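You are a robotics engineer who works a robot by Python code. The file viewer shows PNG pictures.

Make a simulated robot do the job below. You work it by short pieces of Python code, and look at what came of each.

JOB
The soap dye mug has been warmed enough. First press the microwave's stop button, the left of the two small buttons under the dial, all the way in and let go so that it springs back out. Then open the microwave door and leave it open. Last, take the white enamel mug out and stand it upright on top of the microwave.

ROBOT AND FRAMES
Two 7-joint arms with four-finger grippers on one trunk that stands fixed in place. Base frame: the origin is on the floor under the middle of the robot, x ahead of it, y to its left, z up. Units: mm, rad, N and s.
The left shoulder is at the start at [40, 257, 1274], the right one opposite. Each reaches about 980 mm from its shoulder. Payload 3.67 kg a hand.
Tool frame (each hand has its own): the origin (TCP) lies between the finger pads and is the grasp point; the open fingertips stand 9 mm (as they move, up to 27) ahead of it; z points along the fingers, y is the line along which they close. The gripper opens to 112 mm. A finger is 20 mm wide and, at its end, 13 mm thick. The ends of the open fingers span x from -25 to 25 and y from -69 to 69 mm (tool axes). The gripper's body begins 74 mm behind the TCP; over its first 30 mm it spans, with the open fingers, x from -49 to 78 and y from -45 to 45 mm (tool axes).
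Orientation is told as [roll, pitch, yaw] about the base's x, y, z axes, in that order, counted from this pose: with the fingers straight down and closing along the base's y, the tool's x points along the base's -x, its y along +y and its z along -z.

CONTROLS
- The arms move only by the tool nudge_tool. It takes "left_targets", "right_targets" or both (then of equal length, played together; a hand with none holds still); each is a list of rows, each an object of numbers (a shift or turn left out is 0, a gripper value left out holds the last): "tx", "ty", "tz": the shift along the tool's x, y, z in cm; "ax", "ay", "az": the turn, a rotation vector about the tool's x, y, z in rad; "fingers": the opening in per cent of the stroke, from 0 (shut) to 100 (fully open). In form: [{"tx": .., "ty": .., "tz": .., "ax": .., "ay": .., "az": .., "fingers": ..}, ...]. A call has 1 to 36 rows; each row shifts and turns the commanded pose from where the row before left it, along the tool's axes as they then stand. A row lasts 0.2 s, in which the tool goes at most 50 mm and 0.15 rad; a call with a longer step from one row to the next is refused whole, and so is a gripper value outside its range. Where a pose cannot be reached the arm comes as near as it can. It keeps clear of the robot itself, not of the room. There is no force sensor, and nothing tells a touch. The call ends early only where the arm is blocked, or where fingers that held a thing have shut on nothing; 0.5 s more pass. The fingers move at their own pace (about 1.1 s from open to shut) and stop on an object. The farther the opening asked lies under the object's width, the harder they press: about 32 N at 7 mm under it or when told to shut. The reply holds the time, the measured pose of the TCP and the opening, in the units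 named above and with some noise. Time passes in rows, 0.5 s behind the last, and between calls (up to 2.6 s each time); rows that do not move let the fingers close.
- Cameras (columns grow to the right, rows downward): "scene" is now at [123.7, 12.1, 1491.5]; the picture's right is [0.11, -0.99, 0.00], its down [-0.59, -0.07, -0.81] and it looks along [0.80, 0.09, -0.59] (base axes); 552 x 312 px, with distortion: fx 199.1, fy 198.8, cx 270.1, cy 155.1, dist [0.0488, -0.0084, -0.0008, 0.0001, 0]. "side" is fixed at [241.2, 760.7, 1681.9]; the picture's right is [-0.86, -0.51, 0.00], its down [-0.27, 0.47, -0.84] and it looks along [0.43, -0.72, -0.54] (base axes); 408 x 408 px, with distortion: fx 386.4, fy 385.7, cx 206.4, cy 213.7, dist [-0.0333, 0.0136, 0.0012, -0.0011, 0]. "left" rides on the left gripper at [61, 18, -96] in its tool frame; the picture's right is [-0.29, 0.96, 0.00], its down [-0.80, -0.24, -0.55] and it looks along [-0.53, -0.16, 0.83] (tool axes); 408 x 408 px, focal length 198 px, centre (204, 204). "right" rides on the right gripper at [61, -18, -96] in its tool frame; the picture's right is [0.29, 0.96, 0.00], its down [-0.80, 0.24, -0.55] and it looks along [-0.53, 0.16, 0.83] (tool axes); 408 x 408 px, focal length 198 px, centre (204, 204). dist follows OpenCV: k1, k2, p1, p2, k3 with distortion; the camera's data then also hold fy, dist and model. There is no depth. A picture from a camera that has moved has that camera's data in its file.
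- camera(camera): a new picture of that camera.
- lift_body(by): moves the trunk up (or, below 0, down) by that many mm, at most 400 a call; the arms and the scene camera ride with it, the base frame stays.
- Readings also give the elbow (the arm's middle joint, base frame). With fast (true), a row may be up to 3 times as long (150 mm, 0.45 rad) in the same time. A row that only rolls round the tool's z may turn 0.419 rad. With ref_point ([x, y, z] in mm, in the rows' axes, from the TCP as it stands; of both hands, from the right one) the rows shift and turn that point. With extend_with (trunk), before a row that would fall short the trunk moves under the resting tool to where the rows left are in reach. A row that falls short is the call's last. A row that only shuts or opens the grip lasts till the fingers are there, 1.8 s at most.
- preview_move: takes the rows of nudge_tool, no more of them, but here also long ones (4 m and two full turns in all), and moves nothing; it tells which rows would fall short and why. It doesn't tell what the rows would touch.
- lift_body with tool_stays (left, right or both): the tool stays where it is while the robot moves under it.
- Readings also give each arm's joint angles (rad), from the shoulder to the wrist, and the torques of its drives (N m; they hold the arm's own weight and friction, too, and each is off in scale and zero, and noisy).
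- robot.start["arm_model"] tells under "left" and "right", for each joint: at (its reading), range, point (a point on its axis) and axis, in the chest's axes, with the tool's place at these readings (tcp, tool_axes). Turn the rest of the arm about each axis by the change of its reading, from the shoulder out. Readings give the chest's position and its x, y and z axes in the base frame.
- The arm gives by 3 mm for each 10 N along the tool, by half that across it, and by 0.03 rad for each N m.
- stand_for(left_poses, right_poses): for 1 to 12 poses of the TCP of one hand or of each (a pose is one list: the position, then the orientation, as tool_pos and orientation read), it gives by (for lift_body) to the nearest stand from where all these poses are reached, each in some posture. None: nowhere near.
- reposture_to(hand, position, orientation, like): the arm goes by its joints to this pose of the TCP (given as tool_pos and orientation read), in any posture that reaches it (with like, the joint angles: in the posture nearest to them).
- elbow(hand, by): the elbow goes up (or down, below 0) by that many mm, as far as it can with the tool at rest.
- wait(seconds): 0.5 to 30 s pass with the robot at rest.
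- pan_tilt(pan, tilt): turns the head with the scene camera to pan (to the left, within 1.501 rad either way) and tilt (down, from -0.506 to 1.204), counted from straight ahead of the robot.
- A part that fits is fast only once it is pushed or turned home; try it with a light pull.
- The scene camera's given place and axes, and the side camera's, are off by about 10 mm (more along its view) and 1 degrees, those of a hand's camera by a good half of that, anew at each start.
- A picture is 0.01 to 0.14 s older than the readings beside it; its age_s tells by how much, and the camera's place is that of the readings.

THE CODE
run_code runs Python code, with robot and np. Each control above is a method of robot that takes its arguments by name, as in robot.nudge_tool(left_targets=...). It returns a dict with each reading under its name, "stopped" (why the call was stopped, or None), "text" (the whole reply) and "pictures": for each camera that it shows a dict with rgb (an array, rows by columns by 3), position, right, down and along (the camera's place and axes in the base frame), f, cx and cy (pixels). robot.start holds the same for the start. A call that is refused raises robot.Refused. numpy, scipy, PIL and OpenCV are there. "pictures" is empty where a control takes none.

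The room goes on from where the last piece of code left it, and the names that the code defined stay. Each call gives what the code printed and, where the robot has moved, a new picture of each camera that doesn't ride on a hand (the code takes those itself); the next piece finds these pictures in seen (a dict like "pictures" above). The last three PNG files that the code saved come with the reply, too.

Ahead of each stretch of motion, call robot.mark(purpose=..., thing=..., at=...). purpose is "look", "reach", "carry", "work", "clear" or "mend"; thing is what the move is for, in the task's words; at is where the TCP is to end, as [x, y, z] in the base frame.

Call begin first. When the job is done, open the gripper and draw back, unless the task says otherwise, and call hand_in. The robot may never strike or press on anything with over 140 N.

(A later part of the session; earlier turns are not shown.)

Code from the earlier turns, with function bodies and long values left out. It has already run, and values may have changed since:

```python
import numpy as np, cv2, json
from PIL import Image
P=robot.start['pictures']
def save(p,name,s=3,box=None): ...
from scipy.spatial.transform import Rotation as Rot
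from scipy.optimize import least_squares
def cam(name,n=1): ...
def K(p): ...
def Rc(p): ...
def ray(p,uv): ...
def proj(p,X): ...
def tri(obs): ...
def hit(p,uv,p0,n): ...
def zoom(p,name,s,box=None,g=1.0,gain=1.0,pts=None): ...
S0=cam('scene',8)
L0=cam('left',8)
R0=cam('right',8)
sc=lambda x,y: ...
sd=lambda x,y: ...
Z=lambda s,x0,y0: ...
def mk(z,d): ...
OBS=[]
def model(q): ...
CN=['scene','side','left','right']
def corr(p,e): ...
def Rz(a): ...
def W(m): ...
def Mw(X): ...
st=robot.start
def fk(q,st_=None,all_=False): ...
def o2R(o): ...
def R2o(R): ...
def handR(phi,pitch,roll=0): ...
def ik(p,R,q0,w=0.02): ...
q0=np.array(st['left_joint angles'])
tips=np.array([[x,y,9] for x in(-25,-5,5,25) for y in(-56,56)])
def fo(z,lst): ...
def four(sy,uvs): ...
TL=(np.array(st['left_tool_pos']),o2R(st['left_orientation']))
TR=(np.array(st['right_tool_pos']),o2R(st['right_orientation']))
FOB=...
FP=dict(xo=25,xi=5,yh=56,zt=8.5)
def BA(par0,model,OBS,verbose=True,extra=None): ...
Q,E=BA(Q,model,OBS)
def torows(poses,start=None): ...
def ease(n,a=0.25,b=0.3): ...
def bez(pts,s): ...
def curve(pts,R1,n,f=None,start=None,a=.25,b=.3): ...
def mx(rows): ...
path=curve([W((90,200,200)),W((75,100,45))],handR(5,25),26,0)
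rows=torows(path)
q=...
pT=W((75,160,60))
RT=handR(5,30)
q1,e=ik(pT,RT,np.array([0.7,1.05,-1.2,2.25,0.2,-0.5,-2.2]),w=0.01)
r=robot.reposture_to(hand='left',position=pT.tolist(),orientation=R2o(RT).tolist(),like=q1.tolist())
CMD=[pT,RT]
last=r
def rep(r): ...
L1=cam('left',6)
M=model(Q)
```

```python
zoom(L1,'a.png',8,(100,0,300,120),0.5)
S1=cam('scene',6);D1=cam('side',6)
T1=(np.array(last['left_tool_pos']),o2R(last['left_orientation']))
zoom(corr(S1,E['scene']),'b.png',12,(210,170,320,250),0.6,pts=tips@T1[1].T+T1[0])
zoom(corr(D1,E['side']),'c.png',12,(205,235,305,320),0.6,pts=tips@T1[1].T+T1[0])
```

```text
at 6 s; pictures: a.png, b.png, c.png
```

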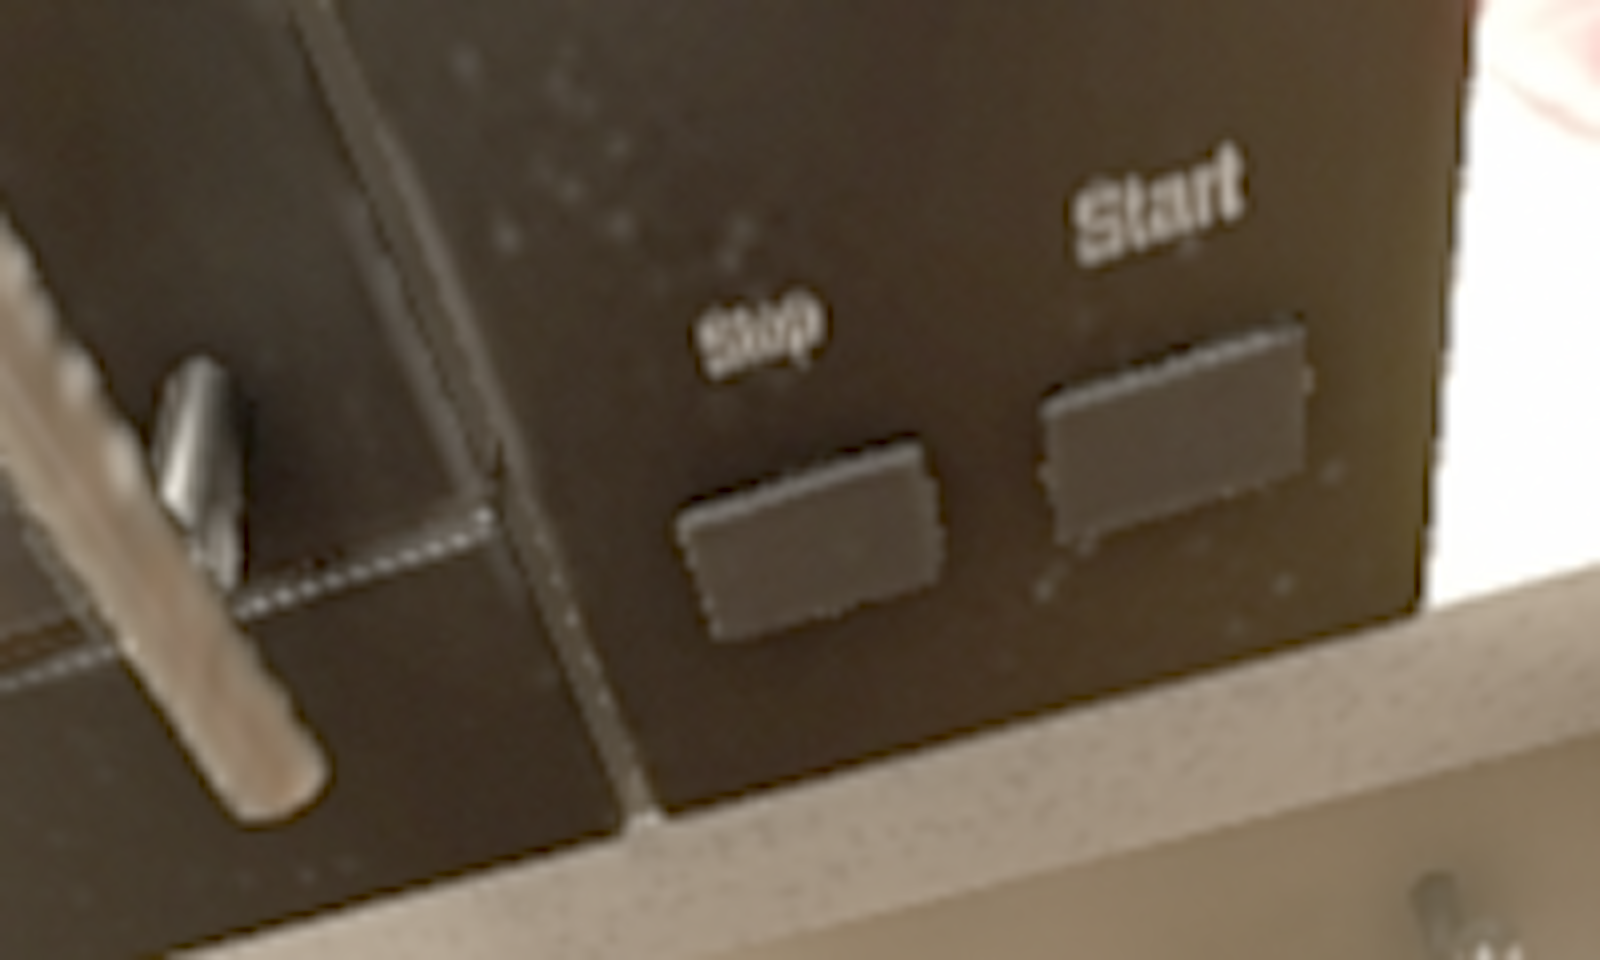

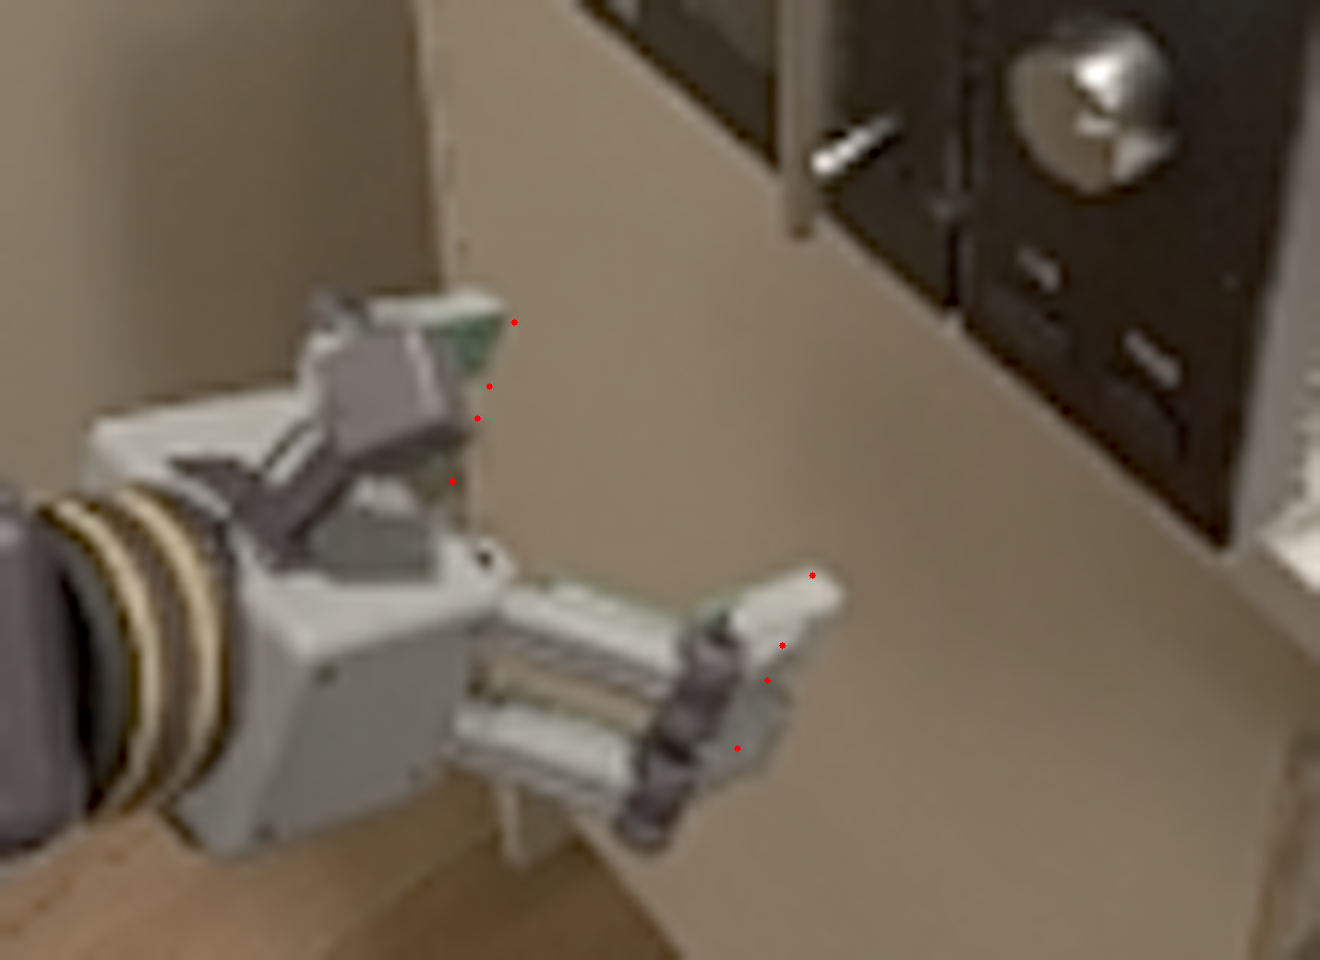

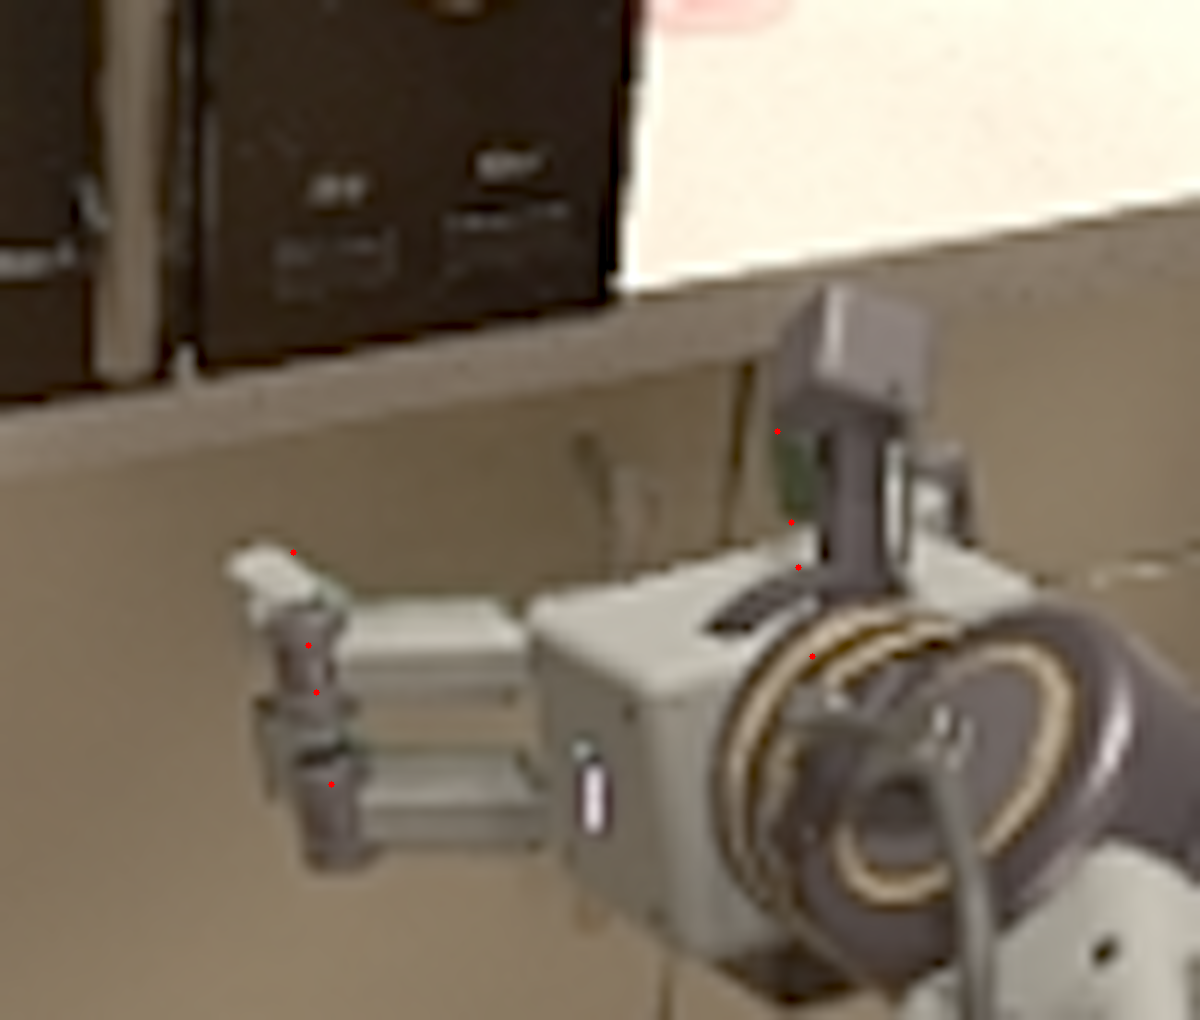

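```python
model0=model
def model(q):
    M=model0(q)
    for nm,u in (('s',q['su']),('t',q['tu'])):
        for c,(a,b) in dict(TL=(1,1),TR=(-1,1),BR=(-1,-1),BL=(1,-1)).items(): M[nm+c]=(u+a*q['bw']/2,q['bn'],q['bz']+b*q['bh']/2)
    M['stop']=(q['su'],q['bn'],q['bz']);M['start']=(q['tu'],q['bn'],q['bz'])
    return M
OBS.append(('left',L1,{**mk(Z(8,100,0),dict(FBR=(1424,612),gb=(645,824),stopL=(762,333),startL=(1160,208),sTL=(680,522),sTR=(925,452),sBR=(947,578),sBL=(718,642),tTL=(1043,412),tTR=(1307,335),tBR=(1305,472),tBL=(1058,545),hb=(277,783))),'logo':(30,128.3)}))
FOB.append(('scene',S1,T1,fo(Z(12,210,170),[(1,'xo',-1,(505,318)),(1,'xo',1,(810,570))])))
FOB.append(('side',D1,T1,fo(Z(12,205,235),[(1,'xo',-1,(283,545)),(1,'xi',1,(790,518))])))
Q.update(bw=30,bh=18,bn=2.5)
Q,E=BA(Q,model,OBS,extra=lambda q,E,s:[(q['bn']-2.5)/1])
print(W(model(Q)['stop']))
TIP=np.array([24.5,0,26])
RP=handR(5,30)
tgt=W((Q['su'],Q['bn']+27,Q['bz']+1))-RP@TIP
print(Mw(CMD[0]),Mw(tgt))
def go(path,**kw):
    global CMD,last
    rows=torows(path)
    r=robot.nudge_tool(left_targets=rows,**kw);last=r
    CMD=[np.array(path[-1][0]),np.array(path[-1][1])];rep(r)
    if r['stopped']: print(r['text'])
    return r
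n_=Rz(Q['th'])[:,1]
r=go(curve([tgt+n_*35,tgt],RP,8,0));print(r['text'])
L2=cam('left',6);S2=cam('scene',6);D2=cam('side',6);T2=(np.array(last['left_tool_pos']),o2R(last['left_orientation']))
M=model(Q)
pts=[W(M[k]) for k in M]+list(np.array([[x,0,26] for x in (25,5,-5,-25)])@T2[1].T+T2[0])
zoom(corr(L2,E['left']),'a.png',5,(80,0,340,260),0.55,pts=pts)
zoom(corr(S2,E['scene']),'b.png',12,(230,160,340,240),0.6,pts=pts)
```

```text
scene {'BTR': (-1.0, 1.3), 'BTL': (-1.6, -0.4), 'sb': (0.9, -0.2)} rms 0.52
side {'sb': (1.8, 0.3)} rms 0.48
left {'sf': (-1.9, 0.0)} rms 0.45
right {'startL': (-0.6, 0.8), 'sb': (-1.0, 0.2)} rms 0.45
left {'gb': (-1.8, -0.1)} rms 0.42
left fingers rms 0.35 [0.107 0.025]
right fingers rms 0.25 [0.    0.044]
scene fingers rms 0.43 [ 0.024 -0.116]
scene fingers rms 0.33 [-0.036  0.05 ]
scene fingers rms 0.39 [ 0.461 -0.211]
side fingers rms 0.38 [-0.431 -0.001]
{'x': (566.3, 0.8), 'y': (-73.7, 0.8), 'z': (927.9, 1.0), 'th': (0.786, 0.003), 'W': (482.7, 1.6), 'H': (269.3, 0.9), 'D': (370.9, 2.6), 'g': (111.6, 0.7), 't': (27.1, 1.3), 'dz': (5.4, 1.1), 'hu': (138.0, 0.8), 'hn': (39.1, 1.0), 'ht': (221.2, 1.3), 'hb': (44.0, 0.9), 'du': (53.3, 1.0), 'dn': (21.9, 2.0), 'dzz': (138.9, 2.1), 'su': (75.4, 0.5), 'tu': (31.2, 0.5), 'bz': (30.9, 0.7), 'lz': (53.1, 0.6), 'lu': (305.8, 1.4), 'lgz': (20.4, 0.8), 'stu': (-83.8, 1.2), 'stn': (-154.2, 2.8), 'stz': (-7.8, 3.2), 'xo': (25.0, 0.2), 'xi': (5.3, 0.2), 'yh': (56.9, 0.3), 'zt': (8.7, 0.6), 'bw': (30.1, 0.4), 'bh': (15.0, 0.4), 'bn': (3.1, 0.9)}
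{'scene': array([ 0.225,  0.066,  1.888, -0.012,  0.009, -0.003]), 'side': array([-6.098,  2.45 ,  5.47 ,  0.013, -0.001,  0.006]), 'left': array([ 2.602,  6.575, 14.397,  0.005, -0.001,  0.002]), 'right': array([ 1.58 , -4.405,  6.721, -0.012, -0.006, -0.001])}
[617.402 -18.204 958.776]
[ 76.411 158.308  63.385] [72.372 64.711 23.655]
t 8.3 stopped None TCP(m) [72.1 65.4 24.2] err(m) [-0.3  0.7  0.5] rot err [ 0.004  0.004 -0.003] open 0.2 
 q [0.798, 0.84, -1.283, 2.047, 0.29, -0.635, -2.314] tau [17.45, 3.3, 11.37, 7.5, -0.74, 1.04, 0.0] elbow [166. 641. 176.] chest [5.2, -0.2, 1274.1]
clock: 8.3
left_tool_pos: [571.0, 23.5, 952.1]
left_orientation: [0.001, 1.051, 2.45]
left_opening: 0.2
left_joint angles: [0.798, 0.84, -1.283, 2.047, 0.29, -0.635, -2.314]
left_joint torques: [17.45, 3.3, 11.37, 7.5, -0.74, 1.04, 0.0]
left_elbow: [230.2, 497.2, 1104.4]
right_tool_pos: [345.6, -65.5, 1408.1]
right_orientation: [0.001, 0.003, 0.002]
right_opening: 112.1
right_joint angles: [2.101, 0.562, -1.194, 1.855, -0.892, 2.009, -1.6]
right_joint torques: [14.44, 0.28, 8.38, -6.34, 0.12, -0.06, 0.04]
right_elbow: [302.7, -416.5, 1439.1]
left joints allow a turn about the tool's z of: [2.094, -3.84]
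trunk travel left (down, up): [-395.0, 119.0]
chest position: [5.2, -0.2, 1274.1]
chest axes: [[1.0, 0.0, -0.0041], [0.0, 1.0, -0.0003], [0.0041, 0.0003, 1.0]]
head pan, tilt: [0.11, 0.632]
at 8 s; pictures: scene, side, a.png, b.png
```

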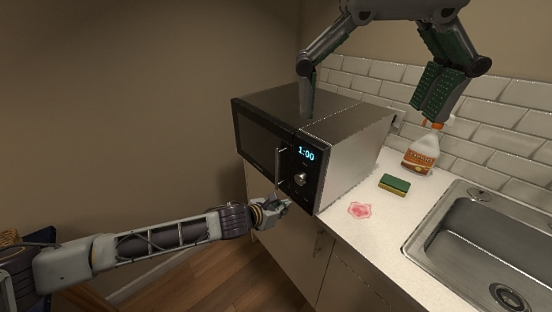

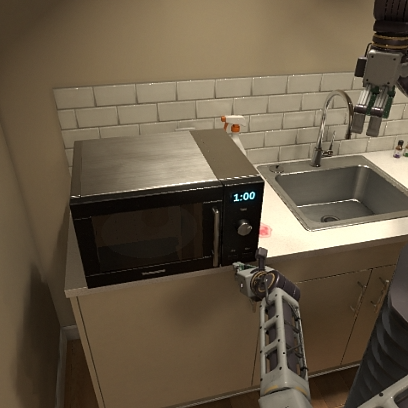

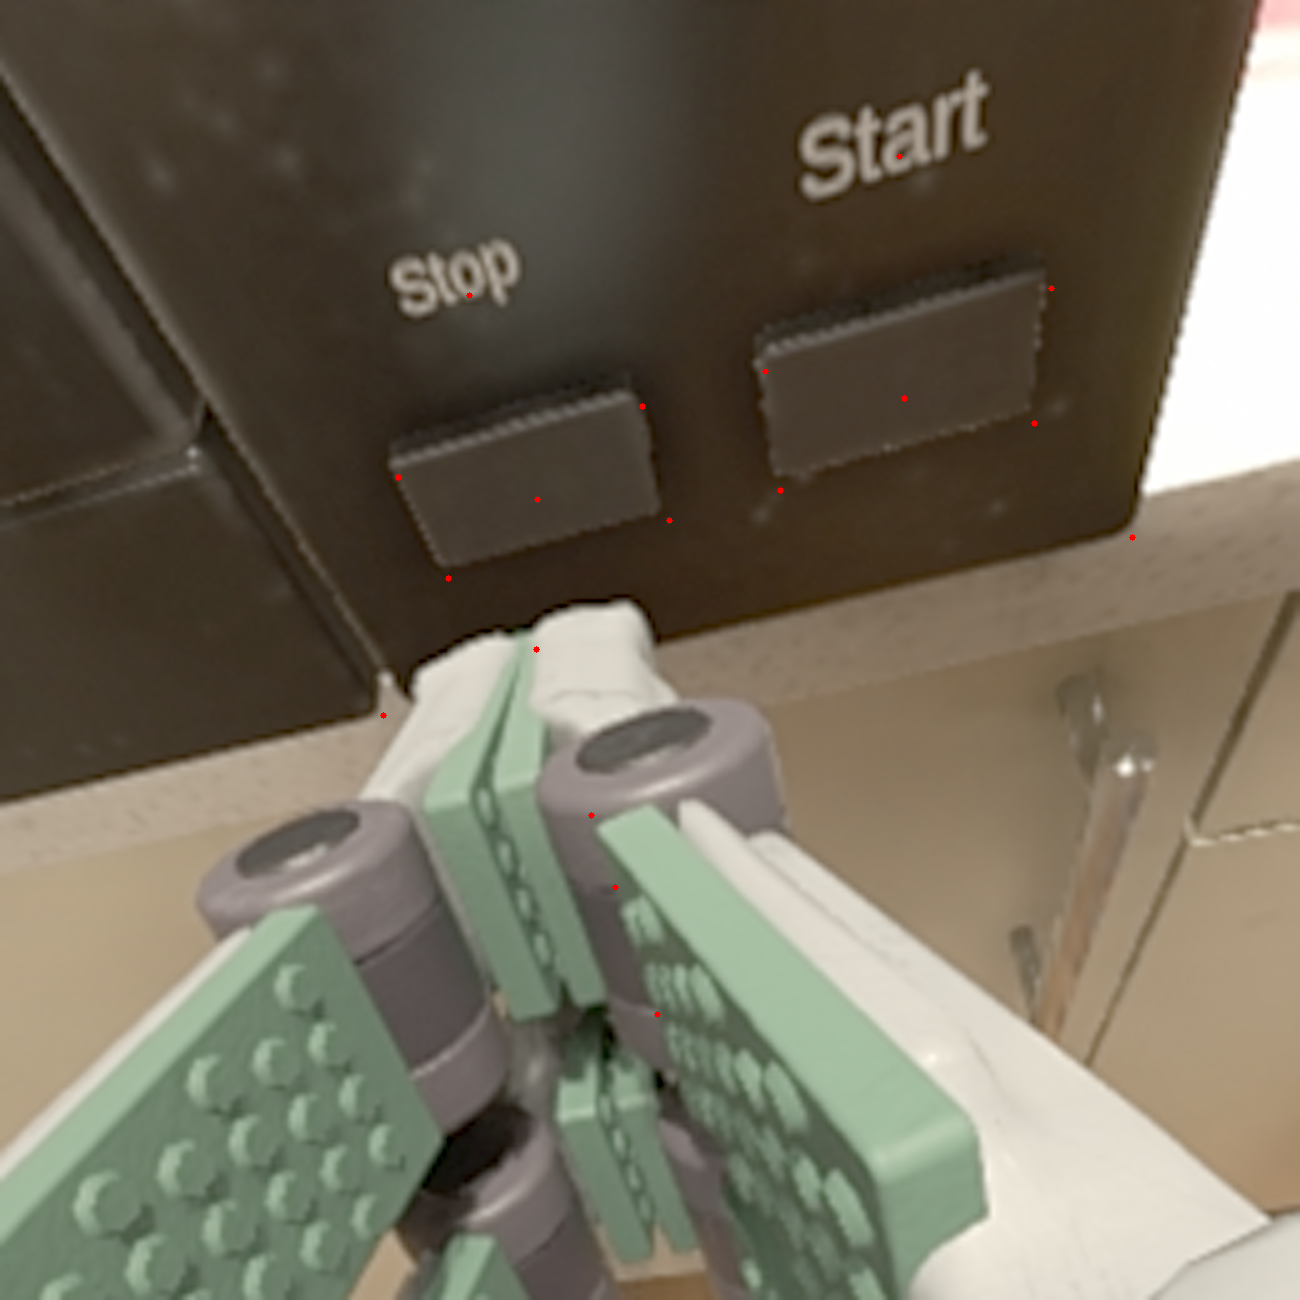

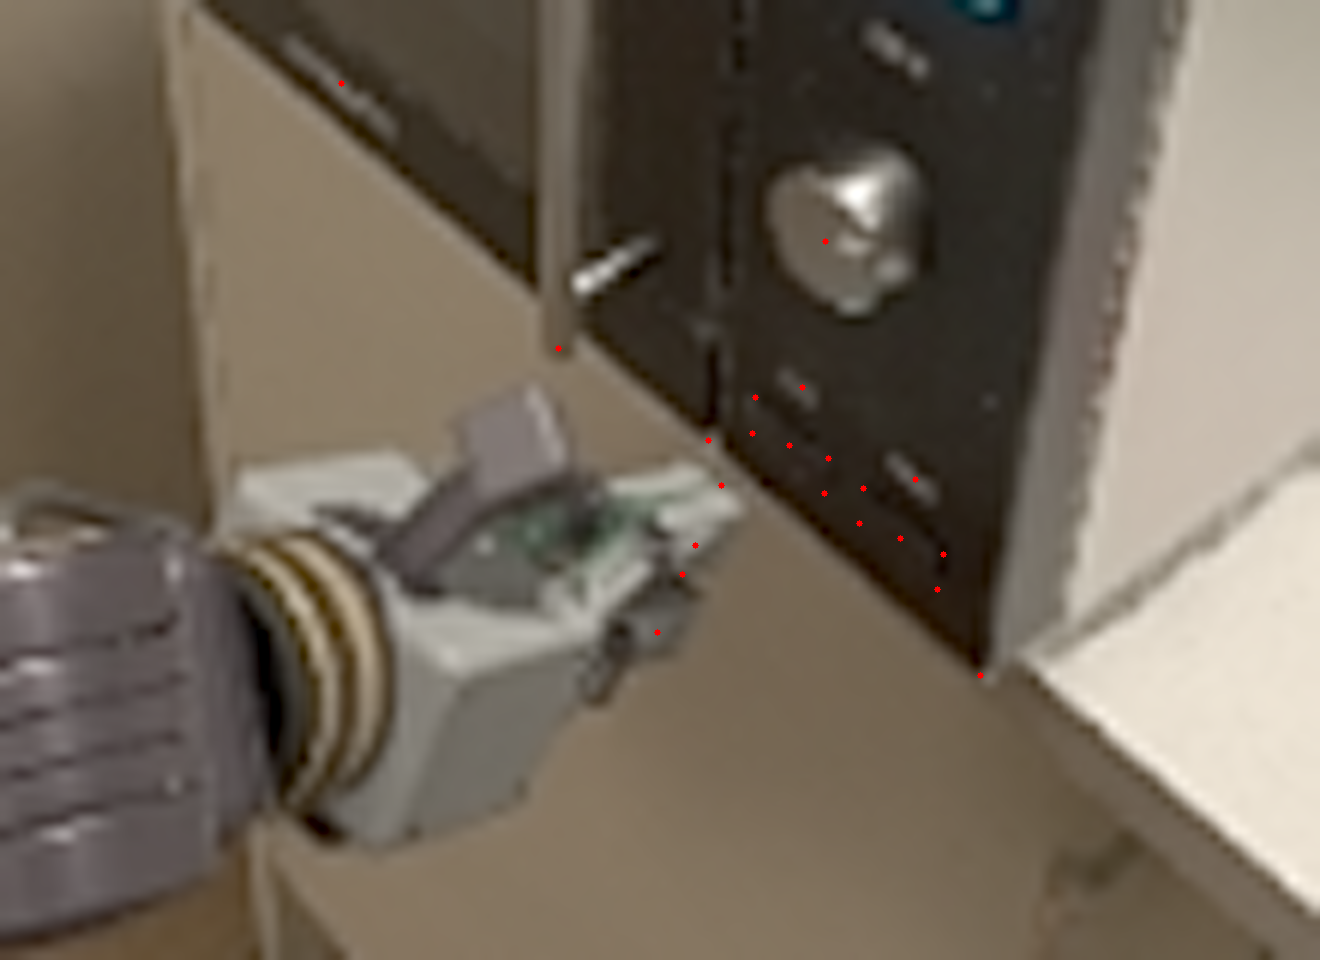

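```python
OBS.append(('left',L2,mk(Z(5,80,0),dict(FBR=(1135,532),stopL=(456,278),startL=(895,140),sTL=(390,465),sTR=(635,394),sBR=(662,512),sBL=(443,569),tTL=(756,358),tTR=(1046,274),tBR=(1031,410),tBL=(776,478)))))
FOB.append(('left',L1,T1,FOB[0][3]));FOB.append(('left',L2,T2,FOB[0][3]))
Q,E=BA(Q,model,OBS,extra=lambda q,E,s:[(q['bn']-2.5)/1.5])
print(W(model(Q)['stop']))
L2c=corr(L2,E['left']);o,v=ray(L2c,Z(5,80,0)(522,631));o=(o-T2[0])@T2[1];v=v@T2[1]
for z in (24,26,27,28): print(o+v*(z-o[2])/v[2])
TIP=o+v*(26-o[2])/v[2]
print('tip now',Mw(T2[0]+T2[1]@TIP),'cmd tip',Mw(CMD[0]+CMD[1]@TIP))
print('tri',Mw(tri([(L2c,Z(5,80,0)(522,631)),(corr(S2,E['scene']),Z(12,230,160)(722,480))])[0]))
```

```text
scene {'BTR': (-0.9, 1.3), 'BTL': (-1.6, -0.5), 'sb': (0.9, -0.3)} rms 0.53
side {'FTR': (0.5, -0.8), 'sb': (1.6, 0.4)} rms 0.48
left {'gb': (0.9, 0.1), 'sf': (-2.2, 0.0)} rms 0.58
right {'sf': (0.2, -0.9), 'startL': (-0.7, 0.9)} rms 0.48
left {'gb': (-1.8, -0.1), 'startL': (-0.1, -1.1), 'tTR': (-0.2, -1.0)} rms 0.54
left {'stopL': (0.8, 0.9)} rms 0.41
left fingers rms 1.02 [-1.116 -0.566]
right fingers rms 0.26 [-0.023  0.07 ]
scene fingers rms 0.46 [ 0.068 -0.133]
scene fingers rms 0.34 [0.06  0.033]
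scene fingers rms 0.32 [ 0.339 -0.054]
side fingers rms 0.57 [-0.652  0.366]
left fingers rms 1.28 [ 0.447 -1.591]
left fingers rms 1.71 [0.438 2.255]
{'x': (564.8, 0.6), 'y': (-73.1, 0.7), 'z': (930.0, 0.8), 'th': (0.79, 0.002), 'W': (481.4, 1.5), 'H': (268.9, 0.8), 'D': (370.5, 2.5), 'g': (111.8, 0.7), 't': (27.6, 1.3), 'dz': (4.7, 1.1), 'hu': (138.2, 0.8), 'hn': (39.0, 1.0), 'ht': (220.6, 1.3), 'hb': (43.4, 0.9), 'du': (53.5, 1.0), 'dn': (21.7, 2.0), 'dzz': (138.4, 2.1), 'su': (76.0, 0.5), 'tu': (31.5, 0.3), 'bz': (30.6, 0.6), 'lz': (53.4, 0.4), 'lu': (305.4, 1.3), 'lgz': (20.3, 0.8), 'stu': (-83.6, 1.2), 'stn': (-153.6, 2.7), 'stz': (-7.8, 3.2), 'xo': (25.0, 0.2), 'xi': (5.3, 0.1), 'yh': (57.1, 0.4), 'zt': (7.1, 0.7), 'bw': (30.2, 0.3), 'bh': (15.1, 0.2), 'bn': (2.0, 0.8)}
{'scene': array([ 1.309, -1.56 ,  1.011, -0.011,  0.012, -0.002]), 'side': array([-3.914,  2.382,  6.2  ,  0.013,  0.   ,  0.007]), 'left': array([ 3.556,  8.445, 12.783, -0.001,  0.001,  0.006]), 'right': array([ 1.198, -3.354,  5.061, -0.014, -0.009, -0.   ])}
[616.876 -17.739 960.53 ]
[27.007 -0.366 24.   ]
[26.656 -0.674 26.   ]
[26.481 -0.828 27.   ]
[26.305 -0.982 28.   ]
tip now [76.791 27.995 32.361] cmd tip [76.859 27.269 31.683]
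tri [76.51  29.187 33.481]
at 8 s; pictures: none, as the robot has not moved
```

```python
u_,n_,z_=Rz(Q['th']).T
pre=CMD[0].copy()
tgt=pre-n_*32.5-u_*0.6
robot.mark(purpose='work',thing="microwave's stop button",at=tgt.tolist())
r=go([(pre+(tgt-pre)*s,RP,None) for s in (0.2,0.45,0.68,0.84,0.94,1.0)])
L3=cam('left',4);T3=(np.array(last['left_tool_pos']),o2R(last['left_orientation']))
print('tip',Mw(T3[0]+T3[1]@TIP),'cmd tip',Mw(CMD[0]+CMD[1]@TIP))
zoom(L3,'a.png',7,(100,20,300,200),0.55)
```

```text
t 9.7 stopped None TCP(m) [72.3 33.8 19.3] err(m) [-0.3  3.4 -2.3] rot err [ 0.002  0.004 -0.001] open 0.2 
 q [0.836, 0.761, -1.297, 1.967, 0.314, -0.642, -2.334] tau [22.51, -0.08, 14.0, 5.96, -1.05, 1.58, -0.07] elbow [169. 611. 164.] chest [4.1, 0.6, 1274.5]
tip [76.049 -1.784 29.561] cmd tip [76.259 -5.231 31.683]
at 10 s; pictures: scene, side, a.png
```

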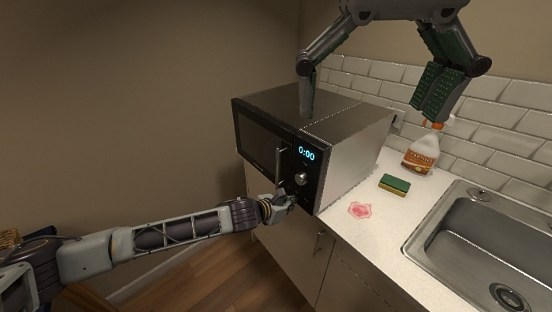

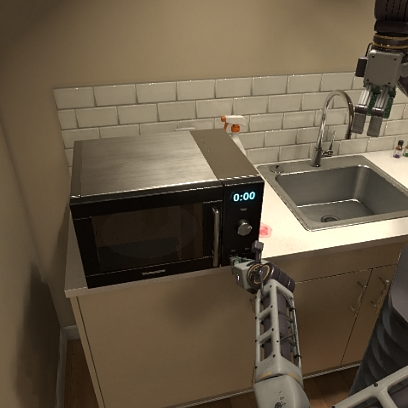

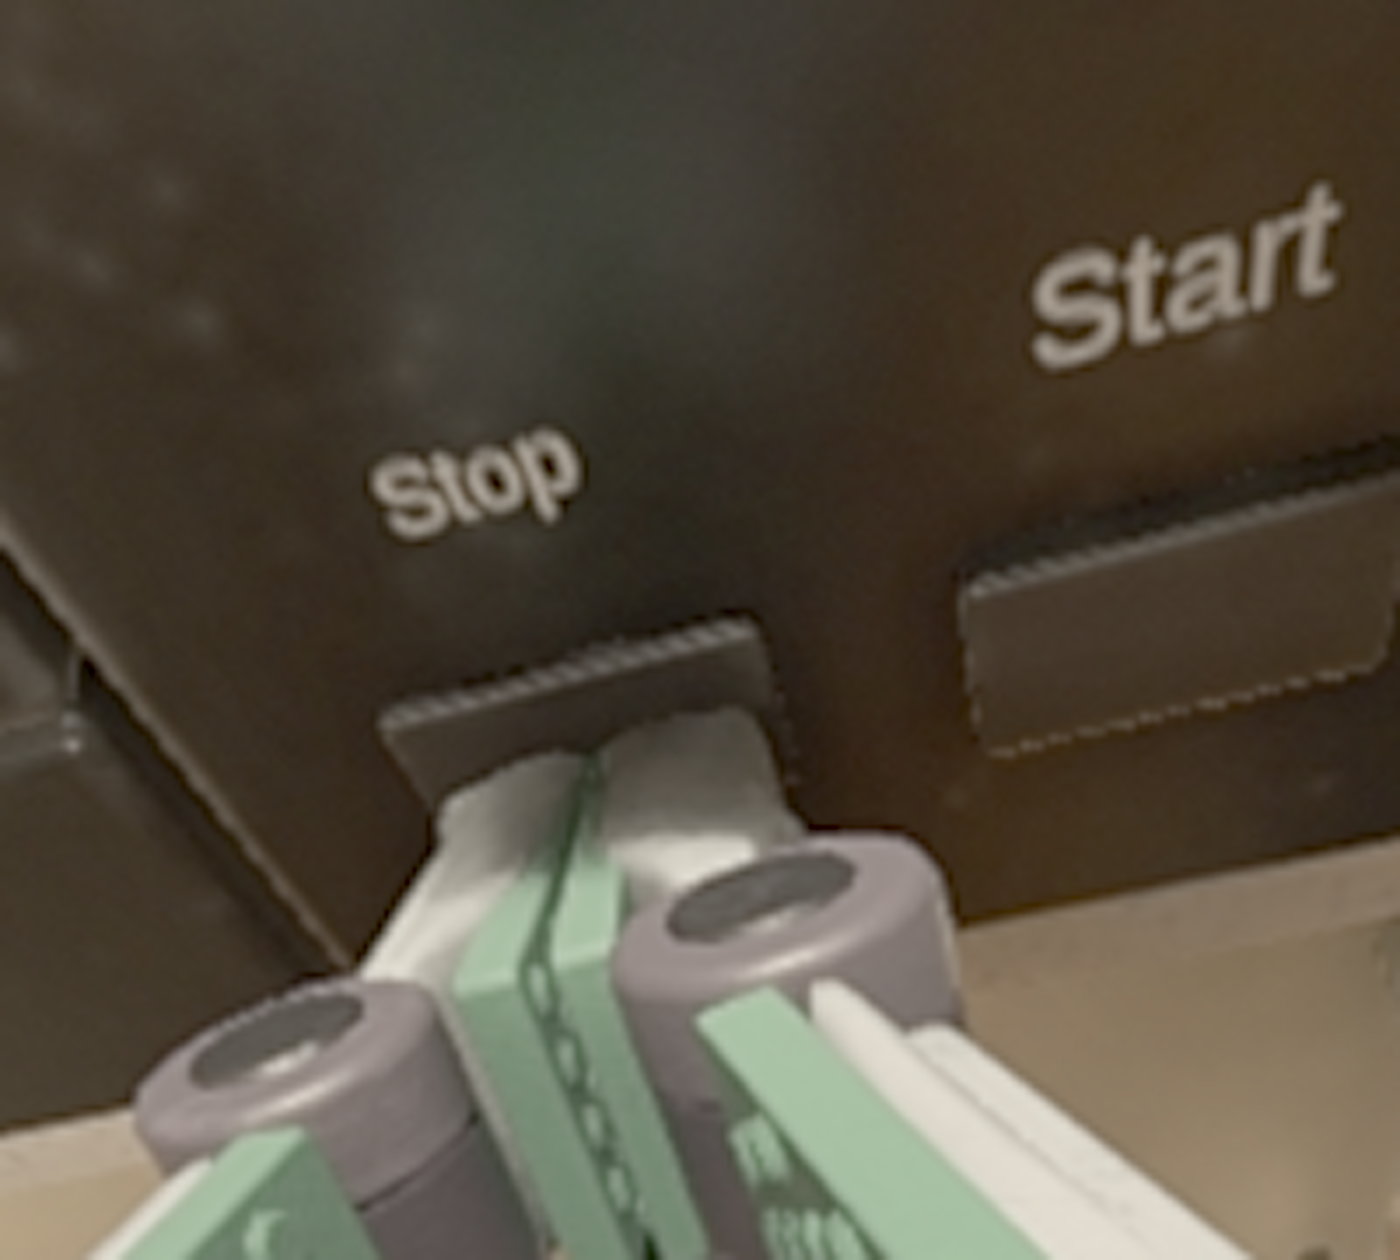

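```python
def jac(q):
    T,R=fk(q);J=np.zeros((6,7))
    for i in range(7):
        d=np.array(q,float);d[i]+=1e-5;T2_,R2_=fk(d);J[:3,i]=(T2_-T)/1e-5/1000;J[3:,i]=Rot.from_matrix(R2_@R.T).as_rotvec()/1e-5
    return J
dt=np.array(last['left_joint torques'])-[17.45,3.3,11.37,7.5,-0.74,1.04,0.0]
print('force (mw frame)',np.linalg.lstsq(jac(last['left_joint angles'])[:3].T,dt,rcond=None)[0]@Rz(Q['th']))
RH=handR(20,0);bar=W((Q['hu'],Q['hn'],132))
preH=bar-RH[:,2]*58
robot.mark(purpose='reach',thing='microwave door handle',at=(bar-RH[:,2]*3).tolist())
path=curve([W((72,110,24)),W((103,128,130)),preH],RH,12)
path=[(p,R,None if i<4 else 33) for i,(p,R,_) in enumerate(path)]
print(mx(torows(path)))
r=go(path)
L4=cam('left',6);T4=(np.array(last['left_tool_pos']),o2R(last['left_orientation']))
M=model(Q)
pts=[W(M[k]) for k in M]+[W((Q['hu'],Q['hn'],z)) for z in range(60,200,20)]
zoom(corr(L4,E['left']),'a.png',3,None,0.55,pts=pts)
```

```text
force (mw frame) [  2.468 -16.073  -0.296]
(np.float64(22.599227610871786), np.float64(0.06714886300385789))
t 12.6 stopped None TCP(m) [119.   93.4 133.4] err(m) [ 0.7 -0.1  1.4] rot err [-0.002  0.     0.002] open 36.8 
 q [0.332, 0.81, -0.848, 2.183, -0.599, -0.59, -1.806] tau [14.04, 4.66, 9.47, 9.01, -1.03, 0.49, -0.03] elbow [108. 697. 107.] chest [4.7, -0.6, 1273.4]
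at 13 s; pictures: scene, side, a.png
```

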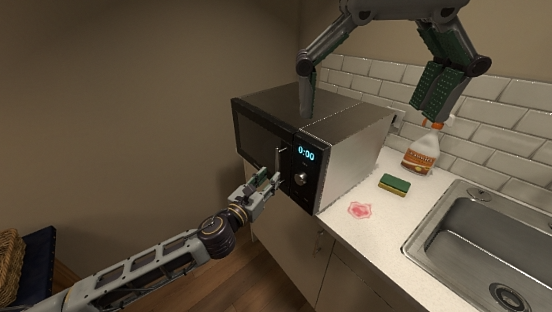

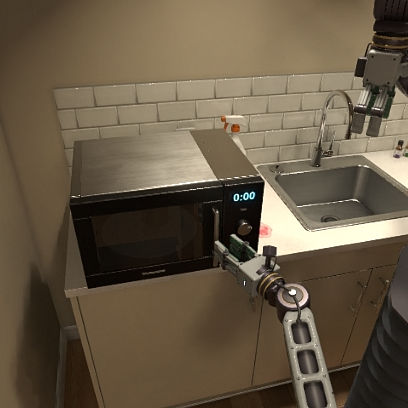

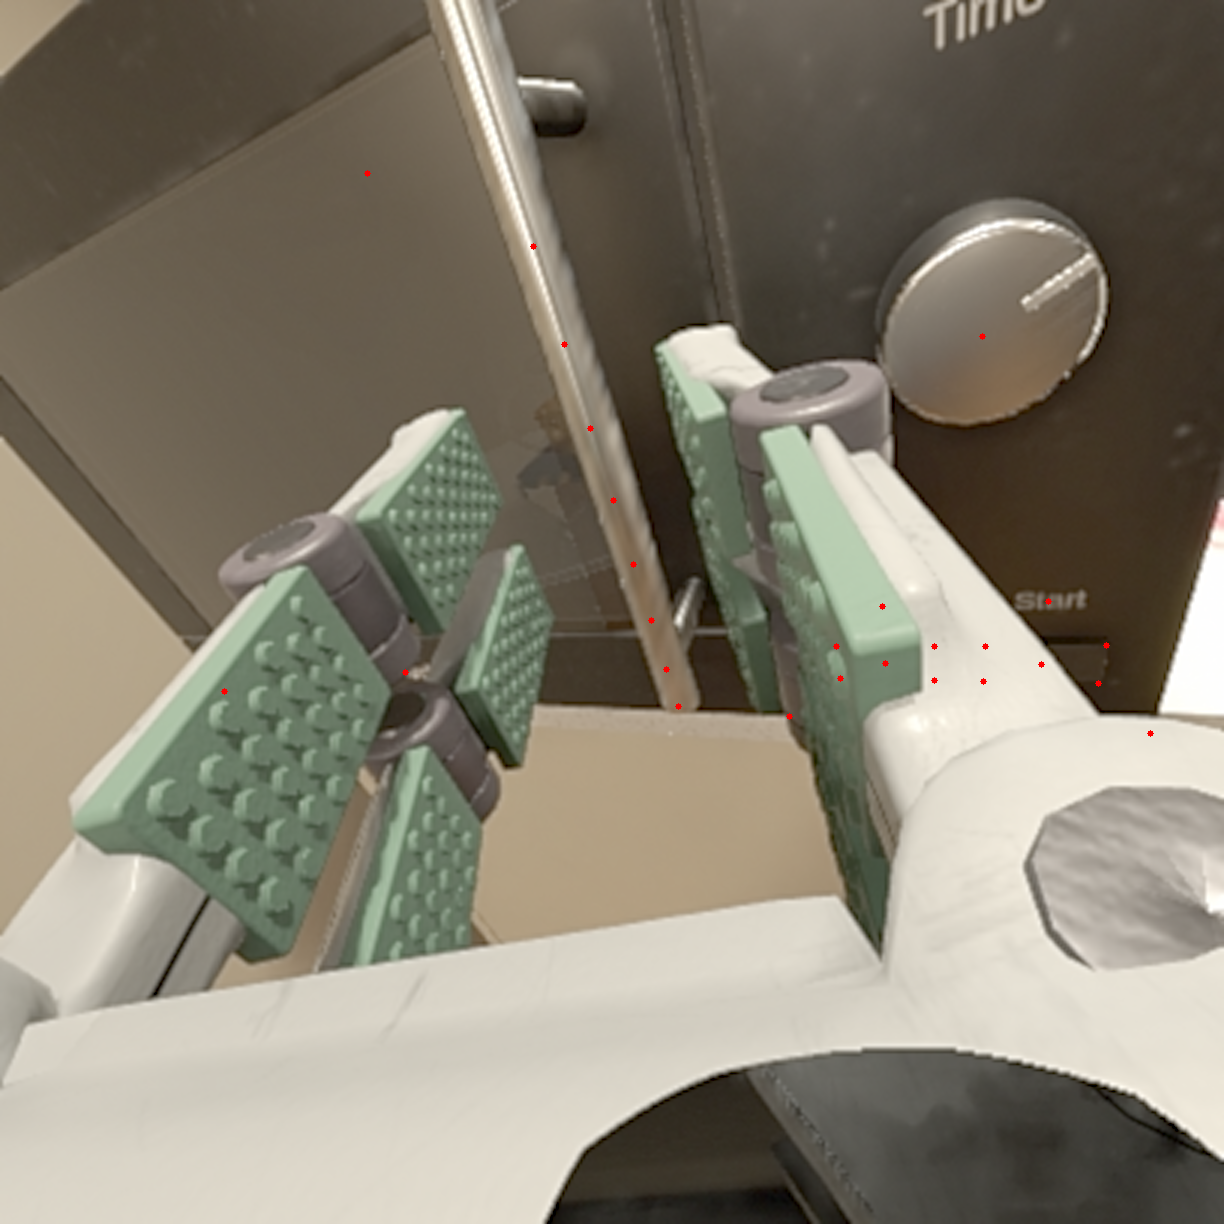

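```python
gH=bar-RH[:,2]*4
r=go(curve([gH],RH,5)+[(gH,RH,0)])
L5=cam('left',2);zoom(L5,'a.png',2,None,0.55)
HG=np.array([476,-20.])
def doorpose(al,phi,HG,off=4):
    b=np.r_[HG,0]+Rz(-np.radians(al))@(np.array([Q['hu'],Q['hn'],132])-np.r_[HG,0])
    R=handR(phi,0);return W(b)-R[:,2]*off,R,None
full=[doorpose(95*s,20-20*s,HG) for s in ease(24)]
print(robot.preview_move(left_targets=torows(full))['text'],Mw(full[-1][0]))
if 7<r['left_opening']<16 and not r['stopped']:
    robot.mark(purpose='work',thing='microwave door',at=full[-1][0].tolist())
    r=go([doorpose(30*s,20-8*s,HG) for s in ease(11,0.5,0.25)])
    L6=cam('left',4);S6=cam('scene',6);D6=cam('side',6);T6=(np.array(last['left_tool_pos']),o2R(last['left_orientation']))
    def doorpts(al,HG):
        c=np.array([[u,n,z] for u in(Q['g']+1,Q['W']) for n in(0,-Q['t']+1) for z in(0,Q['H'])]+[[Q['hu'],Q['hn'],Q['ht']],[Q['hu'],Q['hn'],Q['hb']],[Q['lu'],0,Q['lgz']]])
        return W((c-np.r_[HG,0])@Rz(-np.radians(al)).T+np.r_[HG,0])
    pts=list(doorpts(30,HG))+[W(M[k]) for k in('FTR','FBR','BTL','BTR')]
    Image.fromarray(np.hstack([zoom(L5,None,2,None,.55),zoom(L6,None,2,None,.55)])).save('a.png')
    zoom(corr(S6,E['scene']),'b.png',7,(170,70,400,230),0.6,pts=pts)
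    zoom(corr(D6,E['side']),'c.png',6,(50,120,290,340),0.6,pts=pts)
```

```text
t 14.6 stopped None TCP(m) [136.1  41.8 131.8] err(m) [-0.7 -1.  -0.2] rot err [ 0.004 -0.003  0.001] open 11.2 
 q [0.457, 0.7, -0.894, 2.032, -0.541, -0.567, -1.85] tau [17.64, 3.36, 10.64, 10.01, -0.95, 0.52, -0.06] elbow [112. 648.  97.] chest [5.1, -0.8, 1273.3]
every row is in reach [564.179 315.358 132.   ]
t 17.3 stopped None TCP(m) [202.6 207.6 132.5] err(m) [-9.6  3.7  0.5] rot err [-0.015 -0.002 -0.   ] open 11.2 
 q [-0.18, 1.037, -0.227, 2.187, -0.806, -0.047, -1.433] tau [16.16, 13.3, 15.58, 1.36, 0.31, -3.98, 0.17] elbow [ 75. 819. 154.] chest [0.2, 1.0, 1272.3]
at 17 s; pictures: scene, side, a.png, b.png, c.png
```

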